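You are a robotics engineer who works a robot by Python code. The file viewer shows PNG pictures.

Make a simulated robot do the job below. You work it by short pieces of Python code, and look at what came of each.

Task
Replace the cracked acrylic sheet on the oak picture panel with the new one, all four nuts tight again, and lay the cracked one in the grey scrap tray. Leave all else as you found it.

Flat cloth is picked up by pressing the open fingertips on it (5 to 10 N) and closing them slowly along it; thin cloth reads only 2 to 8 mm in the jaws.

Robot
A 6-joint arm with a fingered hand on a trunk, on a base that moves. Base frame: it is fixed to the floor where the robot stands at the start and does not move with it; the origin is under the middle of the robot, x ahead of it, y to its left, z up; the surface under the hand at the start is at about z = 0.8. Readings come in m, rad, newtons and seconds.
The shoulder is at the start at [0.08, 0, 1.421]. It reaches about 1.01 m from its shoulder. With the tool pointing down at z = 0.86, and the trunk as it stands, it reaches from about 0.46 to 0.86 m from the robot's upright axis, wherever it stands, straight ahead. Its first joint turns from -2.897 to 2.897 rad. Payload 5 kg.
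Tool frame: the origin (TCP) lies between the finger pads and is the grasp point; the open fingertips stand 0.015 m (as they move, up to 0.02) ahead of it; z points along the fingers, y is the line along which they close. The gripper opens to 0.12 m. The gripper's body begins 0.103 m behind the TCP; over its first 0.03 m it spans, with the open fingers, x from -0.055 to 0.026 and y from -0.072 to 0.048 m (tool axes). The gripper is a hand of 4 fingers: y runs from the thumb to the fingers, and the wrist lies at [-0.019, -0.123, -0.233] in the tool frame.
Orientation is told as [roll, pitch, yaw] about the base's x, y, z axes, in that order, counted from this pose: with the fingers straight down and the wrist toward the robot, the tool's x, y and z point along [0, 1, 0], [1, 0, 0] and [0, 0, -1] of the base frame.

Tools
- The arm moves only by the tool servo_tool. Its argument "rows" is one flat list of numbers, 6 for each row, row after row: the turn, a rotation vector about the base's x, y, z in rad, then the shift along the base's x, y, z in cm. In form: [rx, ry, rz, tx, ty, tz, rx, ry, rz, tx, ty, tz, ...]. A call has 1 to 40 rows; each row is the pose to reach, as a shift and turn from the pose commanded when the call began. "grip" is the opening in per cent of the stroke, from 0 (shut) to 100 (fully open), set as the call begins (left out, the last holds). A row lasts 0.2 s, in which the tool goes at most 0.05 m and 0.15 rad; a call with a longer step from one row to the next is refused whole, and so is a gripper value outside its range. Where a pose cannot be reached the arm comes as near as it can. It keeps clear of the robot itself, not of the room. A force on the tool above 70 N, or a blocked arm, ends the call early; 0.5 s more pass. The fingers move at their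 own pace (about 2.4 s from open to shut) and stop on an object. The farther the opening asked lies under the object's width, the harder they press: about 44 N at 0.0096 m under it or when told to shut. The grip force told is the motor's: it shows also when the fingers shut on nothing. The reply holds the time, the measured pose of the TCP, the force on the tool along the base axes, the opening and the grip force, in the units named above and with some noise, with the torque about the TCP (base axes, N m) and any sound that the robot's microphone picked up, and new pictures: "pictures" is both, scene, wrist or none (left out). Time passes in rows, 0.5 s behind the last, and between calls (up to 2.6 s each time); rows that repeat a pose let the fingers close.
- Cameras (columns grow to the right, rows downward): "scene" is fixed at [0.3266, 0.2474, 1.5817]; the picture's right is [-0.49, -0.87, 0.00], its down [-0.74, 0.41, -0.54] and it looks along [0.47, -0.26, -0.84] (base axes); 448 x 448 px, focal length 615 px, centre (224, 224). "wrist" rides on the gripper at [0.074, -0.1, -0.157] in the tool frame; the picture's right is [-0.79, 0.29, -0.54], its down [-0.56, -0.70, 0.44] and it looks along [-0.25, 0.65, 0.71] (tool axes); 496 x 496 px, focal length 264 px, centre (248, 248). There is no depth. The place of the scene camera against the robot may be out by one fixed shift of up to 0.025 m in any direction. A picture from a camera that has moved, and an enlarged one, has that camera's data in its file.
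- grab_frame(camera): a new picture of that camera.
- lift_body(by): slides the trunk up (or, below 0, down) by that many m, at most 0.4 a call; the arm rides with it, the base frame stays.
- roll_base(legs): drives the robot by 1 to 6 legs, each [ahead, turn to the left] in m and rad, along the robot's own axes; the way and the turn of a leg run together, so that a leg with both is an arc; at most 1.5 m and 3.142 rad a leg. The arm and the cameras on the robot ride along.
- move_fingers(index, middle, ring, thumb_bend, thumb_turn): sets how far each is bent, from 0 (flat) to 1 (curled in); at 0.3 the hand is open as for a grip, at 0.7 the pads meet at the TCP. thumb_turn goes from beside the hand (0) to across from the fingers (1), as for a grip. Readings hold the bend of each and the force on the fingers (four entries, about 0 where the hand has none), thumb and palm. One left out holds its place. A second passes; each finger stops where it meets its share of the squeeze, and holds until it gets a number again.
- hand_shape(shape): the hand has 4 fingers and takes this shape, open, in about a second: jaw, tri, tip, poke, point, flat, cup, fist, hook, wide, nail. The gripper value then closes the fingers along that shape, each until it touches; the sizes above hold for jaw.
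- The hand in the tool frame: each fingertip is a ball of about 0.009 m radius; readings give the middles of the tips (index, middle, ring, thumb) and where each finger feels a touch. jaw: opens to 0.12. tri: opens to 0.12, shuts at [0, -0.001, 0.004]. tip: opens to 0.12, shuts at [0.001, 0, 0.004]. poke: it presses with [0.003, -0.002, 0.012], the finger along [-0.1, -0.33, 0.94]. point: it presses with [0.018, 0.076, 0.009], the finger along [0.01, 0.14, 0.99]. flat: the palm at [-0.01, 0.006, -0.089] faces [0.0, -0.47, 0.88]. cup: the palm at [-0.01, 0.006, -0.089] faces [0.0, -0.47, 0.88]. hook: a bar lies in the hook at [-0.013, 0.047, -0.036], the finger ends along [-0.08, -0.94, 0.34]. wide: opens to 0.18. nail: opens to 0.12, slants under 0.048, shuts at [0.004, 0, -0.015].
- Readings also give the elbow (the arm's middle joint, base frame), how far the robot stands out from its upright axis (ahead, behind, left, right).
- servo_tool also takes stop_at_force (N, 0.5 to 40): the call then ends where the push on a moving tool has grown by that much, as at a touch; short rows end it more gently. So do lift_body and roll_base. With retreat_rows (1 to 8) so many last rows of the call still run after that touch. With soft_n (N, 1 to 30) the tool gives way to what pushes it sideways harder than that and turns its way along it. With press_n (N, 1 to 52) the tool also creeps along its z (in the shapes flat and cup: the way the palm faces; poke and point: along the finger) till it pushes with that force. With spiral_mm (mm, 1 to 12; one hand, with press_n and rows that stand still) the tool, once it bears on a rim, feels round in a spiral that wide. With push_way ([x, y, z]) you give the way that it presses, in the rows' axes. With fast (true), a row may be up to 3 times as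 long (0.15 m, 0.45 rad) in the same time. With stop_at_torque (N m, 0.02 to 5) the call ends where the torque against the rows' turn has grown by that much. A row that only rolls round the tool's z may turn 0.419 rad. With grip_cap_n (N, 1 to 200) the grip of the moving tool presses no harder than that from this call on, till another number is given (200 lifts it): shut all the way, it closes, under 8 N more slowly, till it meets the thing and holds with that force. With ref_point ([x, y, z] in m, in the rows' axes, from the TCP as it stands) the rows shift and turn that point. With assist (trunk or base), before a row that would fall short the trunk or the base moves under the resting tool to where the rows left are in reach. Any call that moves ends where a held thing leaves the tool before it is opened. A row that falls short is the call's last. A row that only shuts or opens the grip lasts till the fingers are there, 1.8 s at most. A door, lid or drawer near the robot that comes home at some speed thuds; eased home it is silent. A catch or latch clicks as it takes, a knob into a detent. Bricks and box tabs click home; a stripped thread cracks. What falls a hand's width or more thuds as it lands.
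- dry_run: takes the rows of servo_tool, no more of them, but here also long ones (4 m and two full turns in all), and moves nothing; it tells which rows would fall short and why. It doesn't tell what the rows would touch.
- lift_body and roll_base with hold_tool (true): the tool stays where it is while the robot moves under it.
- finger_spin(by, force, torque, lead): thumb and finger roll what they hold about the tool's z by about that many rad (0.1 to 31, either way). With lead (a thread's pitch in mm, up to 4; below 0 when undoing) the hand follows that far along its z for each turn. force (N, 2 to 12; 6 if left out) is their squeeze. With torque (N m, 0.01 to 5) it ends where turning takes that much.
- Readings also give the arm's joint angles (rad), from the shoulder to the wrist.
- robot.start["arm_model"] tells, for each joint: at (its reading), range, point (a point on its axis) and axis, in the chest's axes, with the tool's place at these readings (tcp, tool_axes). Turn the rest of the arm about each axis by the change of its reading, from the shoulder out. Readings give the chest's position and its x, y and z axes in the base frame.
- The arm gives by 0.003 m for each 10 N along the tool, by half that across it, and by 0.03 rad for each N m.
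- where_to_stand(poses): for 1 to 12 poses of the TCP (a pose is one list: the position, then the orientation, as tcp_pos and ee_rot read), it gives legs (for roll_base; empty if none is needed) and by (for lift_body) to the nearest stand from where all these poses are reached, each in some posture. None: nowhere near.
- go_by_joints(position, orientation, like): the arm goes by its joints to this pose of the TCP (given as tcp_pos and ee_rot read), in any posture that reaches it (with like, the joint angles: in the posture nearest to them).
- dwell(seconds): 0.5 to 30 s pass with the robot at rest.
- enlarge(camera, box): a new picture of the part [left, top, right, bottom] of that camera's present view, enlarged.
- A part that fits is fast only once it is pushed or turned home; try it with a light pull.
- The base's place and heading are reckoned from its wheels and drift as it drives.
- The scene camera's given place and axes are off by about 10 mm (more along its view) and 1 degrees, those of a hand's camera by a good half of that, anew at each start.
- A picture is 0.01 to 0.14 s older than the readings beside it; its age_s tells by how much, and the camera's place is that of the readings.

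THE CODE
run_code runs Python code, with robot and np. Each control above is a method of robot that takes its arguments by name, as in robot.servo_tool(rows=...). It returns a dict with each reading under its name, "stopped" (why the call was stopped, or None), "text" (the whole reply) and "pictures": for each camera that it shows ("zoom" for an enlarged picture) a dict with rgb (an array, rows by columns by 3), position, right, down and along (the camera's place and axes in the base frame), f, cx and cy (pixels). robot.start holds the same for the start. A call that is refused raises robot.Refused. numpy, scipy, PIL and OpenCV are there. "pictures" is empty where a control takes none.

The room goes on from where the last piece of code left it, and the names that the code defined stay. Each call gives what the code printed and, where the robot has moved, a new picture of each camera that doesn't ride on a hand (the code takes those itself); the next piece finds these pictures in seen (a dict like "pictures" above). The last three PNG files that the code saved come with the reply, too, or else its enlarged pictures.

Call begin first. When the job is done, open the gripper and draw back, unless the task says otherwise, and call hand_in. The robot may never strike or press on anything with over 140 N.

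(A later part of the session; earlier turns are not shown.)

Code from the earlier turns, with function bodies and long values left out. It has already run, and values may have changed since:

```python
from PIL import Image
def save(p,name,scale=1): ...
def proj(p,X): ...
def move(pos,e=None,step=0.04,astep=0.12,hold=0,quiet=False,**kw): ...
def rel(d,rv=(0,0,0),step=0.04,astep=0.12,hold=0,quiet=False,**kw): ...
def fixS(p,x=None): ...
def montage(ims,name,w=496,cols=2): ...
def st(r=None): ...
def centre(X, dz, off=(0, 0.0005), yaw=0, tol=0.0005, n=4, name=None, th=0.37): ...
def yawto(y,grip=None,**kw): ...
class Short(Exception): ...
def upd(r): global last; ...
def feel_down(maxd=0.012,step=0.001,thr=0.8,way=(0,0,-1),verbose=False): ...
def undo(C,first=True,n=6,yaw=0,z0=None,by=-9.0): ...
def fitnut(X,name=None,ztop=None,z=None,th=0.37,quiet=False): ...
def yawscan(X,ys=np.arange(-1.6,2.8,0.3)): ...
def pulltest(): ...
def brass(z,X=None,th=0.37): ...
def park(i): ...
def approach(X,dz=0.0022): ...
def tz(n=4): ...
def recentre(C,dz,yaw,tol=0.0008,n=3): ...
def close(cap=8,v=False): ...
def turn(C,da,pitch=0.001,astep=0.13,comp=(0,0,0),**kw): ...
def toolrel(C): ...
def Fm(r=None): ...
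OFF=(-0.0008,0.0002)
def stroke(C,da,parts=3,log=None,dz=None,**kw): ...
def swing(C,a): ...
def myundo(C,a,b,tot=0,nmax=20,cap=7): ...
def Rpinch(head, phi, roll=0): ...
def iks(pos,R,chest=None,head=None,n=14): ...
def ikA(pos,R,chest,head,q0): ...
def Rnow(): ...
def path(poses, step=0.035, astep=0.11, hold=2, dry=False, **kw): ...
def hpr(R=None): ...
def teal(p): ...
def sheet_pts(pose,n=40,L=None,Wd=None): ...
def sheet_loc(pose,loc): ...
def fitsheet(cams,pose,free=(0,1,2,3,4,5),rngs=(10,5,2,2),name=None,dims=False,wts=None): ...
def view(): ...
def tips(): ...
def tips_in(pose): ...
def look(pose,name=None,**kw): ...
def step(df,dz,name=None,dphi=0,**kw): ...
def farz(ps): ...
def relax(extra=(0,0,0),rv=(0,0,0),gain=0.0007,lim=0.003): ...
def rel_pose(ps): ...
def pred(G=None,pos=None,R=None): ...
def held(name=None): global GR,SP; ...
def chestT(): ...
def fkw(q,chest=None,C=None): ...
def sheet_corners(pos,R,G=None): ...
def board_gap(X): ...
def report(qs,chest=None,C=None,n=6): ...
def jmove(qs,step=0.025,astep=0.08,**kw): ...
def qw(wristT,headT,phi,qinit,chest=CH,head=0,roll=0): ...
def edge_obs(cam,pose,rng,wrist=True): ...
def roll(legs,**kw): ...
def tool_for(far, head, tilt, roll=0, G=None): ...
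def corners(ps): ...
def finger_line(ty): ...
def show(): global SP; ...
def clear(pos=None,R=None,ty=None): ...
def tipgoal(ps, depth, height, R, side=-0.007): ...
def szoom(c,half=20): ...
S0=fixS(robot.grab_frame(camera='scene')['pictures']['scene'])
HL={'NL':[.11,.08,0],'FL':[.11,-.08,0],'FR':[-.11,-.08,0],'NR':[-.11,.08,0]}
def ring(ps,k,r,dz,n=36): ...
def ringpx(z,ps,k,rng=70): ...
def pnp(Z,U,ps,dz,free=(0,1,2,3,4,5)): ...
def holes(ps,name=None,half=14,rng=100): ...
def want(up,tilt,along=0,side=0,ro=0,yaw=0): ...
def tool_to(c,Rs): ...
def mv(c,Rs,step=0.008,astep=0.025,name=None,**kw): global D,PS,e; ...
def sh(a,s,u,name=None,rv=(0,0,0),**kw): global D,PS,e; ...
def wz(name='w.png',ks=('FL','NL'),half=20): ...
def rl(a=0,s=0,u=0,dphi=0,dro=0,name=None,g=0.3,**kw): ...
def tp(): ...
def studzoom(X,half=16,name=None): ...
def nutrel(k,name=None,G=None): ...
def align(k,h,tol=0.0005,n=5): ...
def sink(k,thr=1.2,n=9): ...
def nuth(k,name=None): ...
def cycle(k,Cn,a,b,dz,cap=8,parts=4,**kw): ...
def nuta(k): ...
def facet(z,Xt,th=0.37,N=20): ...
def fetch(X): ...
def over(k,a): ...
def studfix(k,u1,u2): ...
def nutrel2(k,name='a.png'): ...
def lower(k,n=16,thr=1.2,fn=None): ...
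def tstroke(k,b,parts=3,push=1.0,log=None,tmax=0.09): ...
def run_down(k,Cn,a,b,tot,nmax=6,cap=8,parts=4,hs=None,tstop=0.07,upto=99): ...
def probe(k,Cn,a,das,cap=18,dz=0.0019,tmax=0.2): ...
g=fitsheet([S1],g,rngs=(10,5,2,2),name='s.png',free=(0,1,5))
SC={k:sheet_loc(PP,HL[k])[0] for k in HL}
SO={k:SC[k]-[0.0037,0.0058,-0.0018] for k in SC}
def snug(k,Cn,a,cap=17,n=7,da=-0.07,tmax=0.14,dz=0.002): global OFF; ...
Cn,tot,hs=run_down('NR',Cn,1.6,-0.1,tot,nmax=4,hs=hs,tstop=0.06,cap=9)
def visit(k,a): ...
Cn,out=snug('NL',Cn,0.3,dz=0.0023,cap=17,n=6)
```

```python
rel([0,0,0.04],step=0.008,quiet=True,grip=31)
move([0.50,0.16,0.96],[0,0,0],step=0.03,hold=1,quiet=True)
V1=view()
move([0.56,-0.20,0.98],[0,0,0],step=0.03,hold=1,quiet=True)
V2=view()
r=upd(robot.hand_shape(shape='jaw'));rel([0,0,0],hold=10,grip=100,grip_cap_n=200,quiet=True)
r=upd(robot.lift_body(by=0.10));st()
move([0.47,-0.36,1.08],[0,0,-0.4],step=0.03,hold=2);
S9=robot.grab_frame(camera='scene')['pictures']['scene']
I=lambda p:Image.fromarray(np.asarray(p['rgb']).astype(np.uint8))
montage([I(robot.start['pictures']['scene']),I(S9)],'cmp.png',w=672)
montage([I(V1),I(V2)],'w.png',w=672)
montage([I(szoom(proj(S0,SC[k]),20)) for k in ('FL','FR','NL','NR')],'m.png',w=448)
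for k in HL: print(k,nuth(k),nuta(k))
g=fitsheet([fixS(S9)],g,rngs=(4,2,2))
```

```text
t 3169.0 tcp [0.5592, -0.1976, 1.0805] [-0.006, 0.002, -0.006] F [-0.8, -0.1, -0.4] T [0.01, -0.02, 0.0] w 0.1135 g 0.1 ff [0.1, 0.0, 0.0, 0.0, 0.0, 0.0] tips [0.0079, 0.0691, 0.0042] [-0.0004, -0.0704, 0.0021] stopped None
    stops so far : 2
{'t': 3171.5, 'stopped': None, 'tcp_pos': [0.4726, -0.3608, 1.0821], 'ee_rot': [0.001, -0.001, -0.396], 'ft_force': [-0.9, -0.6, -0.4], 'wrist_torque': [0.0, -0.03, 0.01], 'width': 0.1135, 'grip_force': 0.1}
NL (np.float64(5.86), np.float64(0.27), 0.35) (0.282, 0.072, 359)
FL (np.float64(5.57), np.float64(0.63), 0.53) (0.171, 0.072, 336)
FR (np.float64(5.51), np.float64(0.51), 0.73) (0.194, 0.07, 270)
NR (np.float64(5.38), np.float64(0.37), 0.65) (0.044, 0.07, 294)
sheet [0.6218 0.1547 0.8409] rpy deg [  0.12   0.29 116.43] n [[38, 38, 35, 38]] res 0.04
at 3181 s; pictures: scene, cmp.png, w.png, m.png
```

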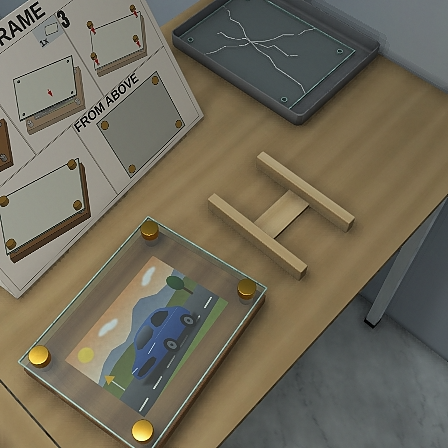

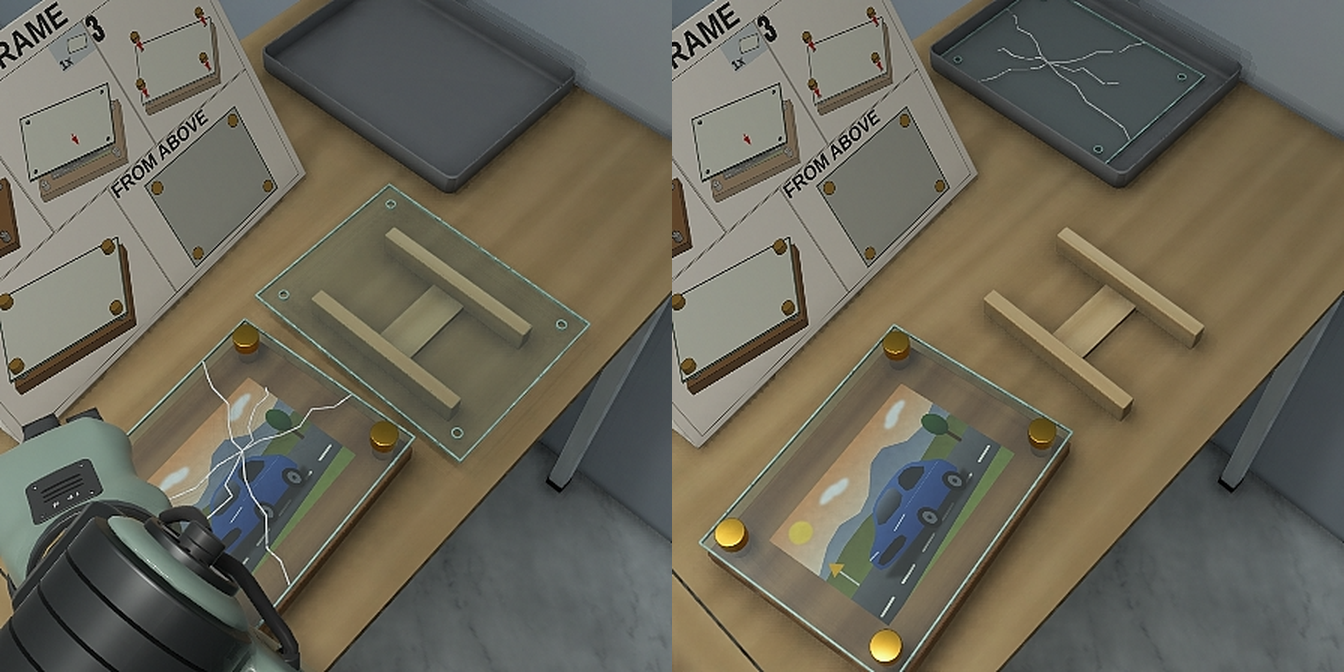

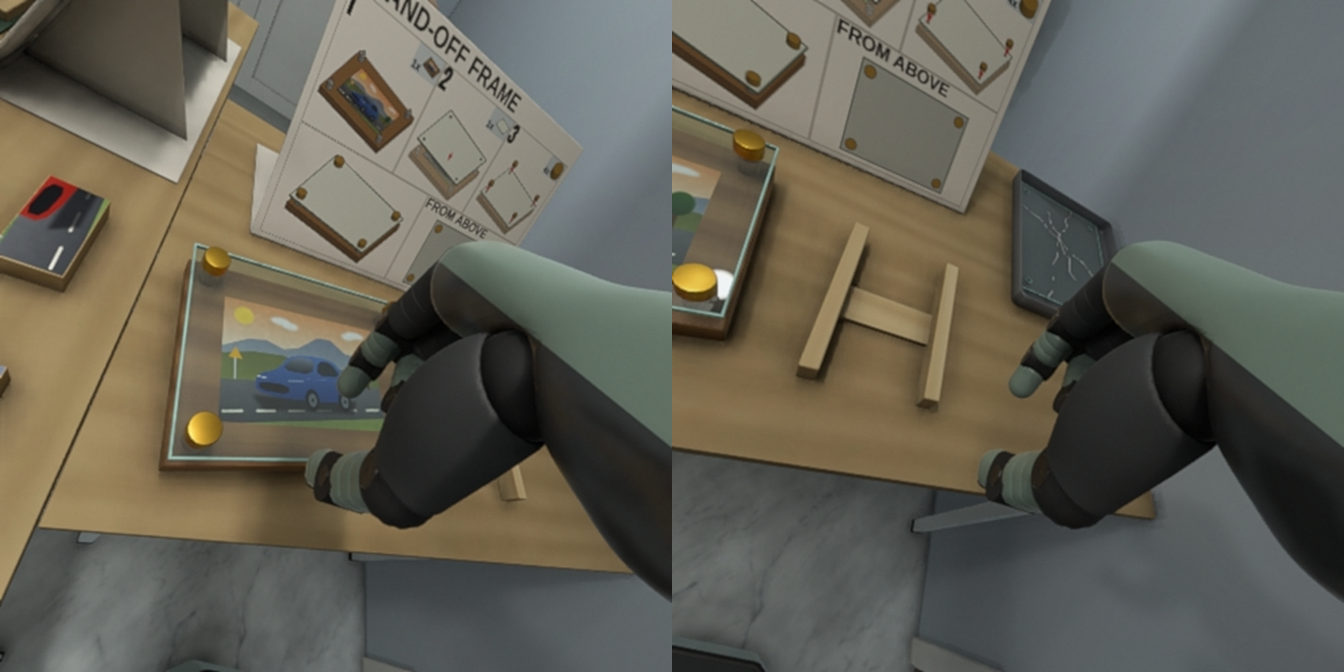

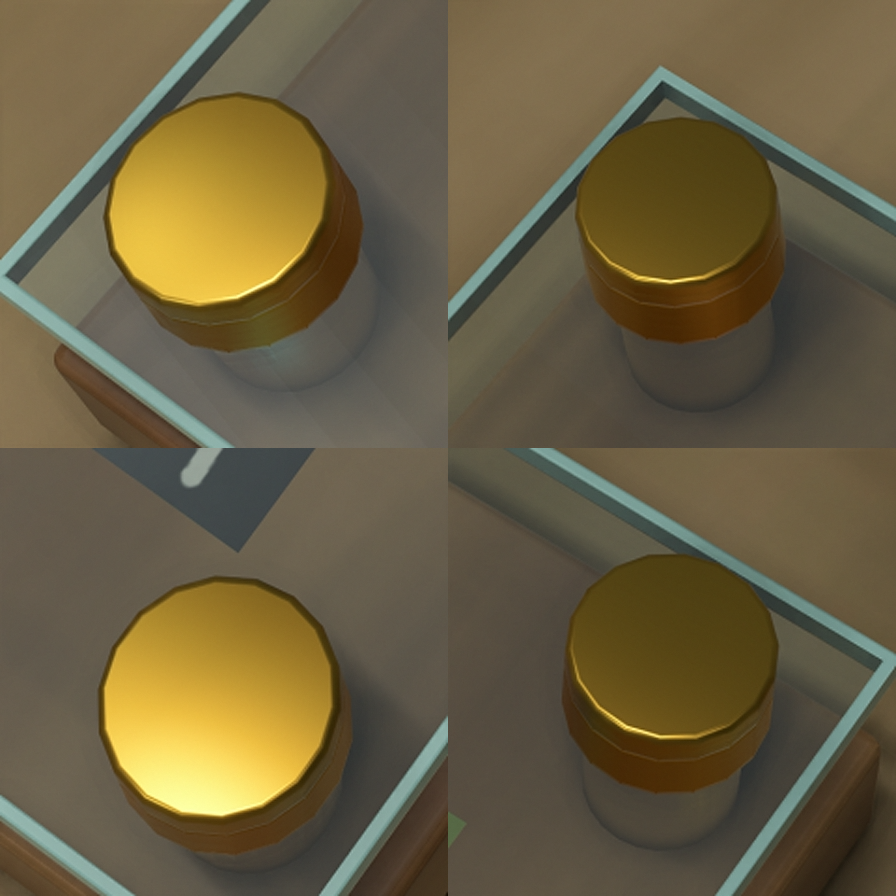

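```python
Sa=fixS(robot.start['pictures']['scene'])
g0=g.copy();g0[:2]=[0.624,0.145];g0[5]=np.radians(112.4)
g0=fitsheet([Sa],g0,rngs=(6,3,2,2),free=(0,1,5));print('shift mm',((g-g0)[:2]*1000).round(1),'deg',np.degrees(g[5]-g0[5]).round(1))
z=robot.enlarge(camera='scene',box=[165,0,390,225])['pictures']['zoom'];save(z,'t.png',2)
r=upd(robot.dwell(seconds=1));st()
```

```text
sheet [0.6229 0.1434 0.8409] rpy deg [  0.12   0.29 112.28] n [[31, 21, 0, 37]] res 0.06 
shift mm [-1.1 11.3] deg 4.2
t 3185.1 tcp [0.4726, -0.3605, 1.0821] [0.001, -0.001, -0.396] F [-0.46, 0.08, -0.45] T [0.01, 0.0, 0.01] w 0.1135 g 0.0 ff [0.1, 0.0, 0.0, 0.0, 0.0, 0.0] tips [0.0079, 0.0691, 0.0042] [-0.0004, -0.0704, 0.0021] stopped None
    stops so far : 2
at 3185 s; pictures: scene, t.png
```

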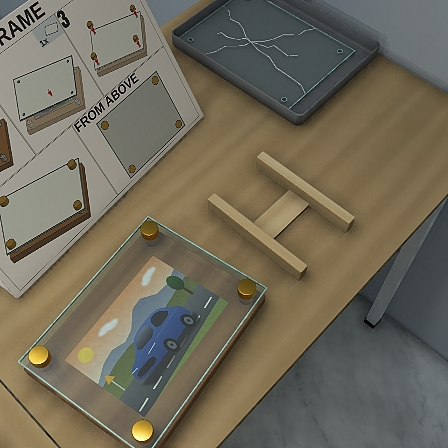

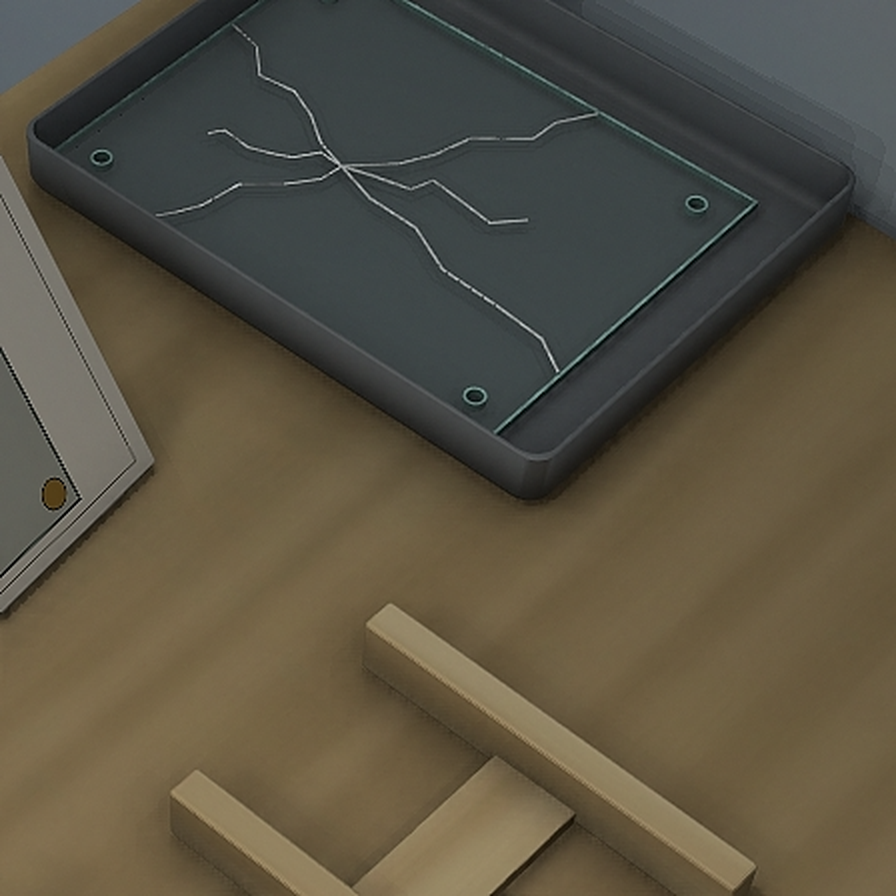

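Request:
hand_in()

```text
Handed in.
```

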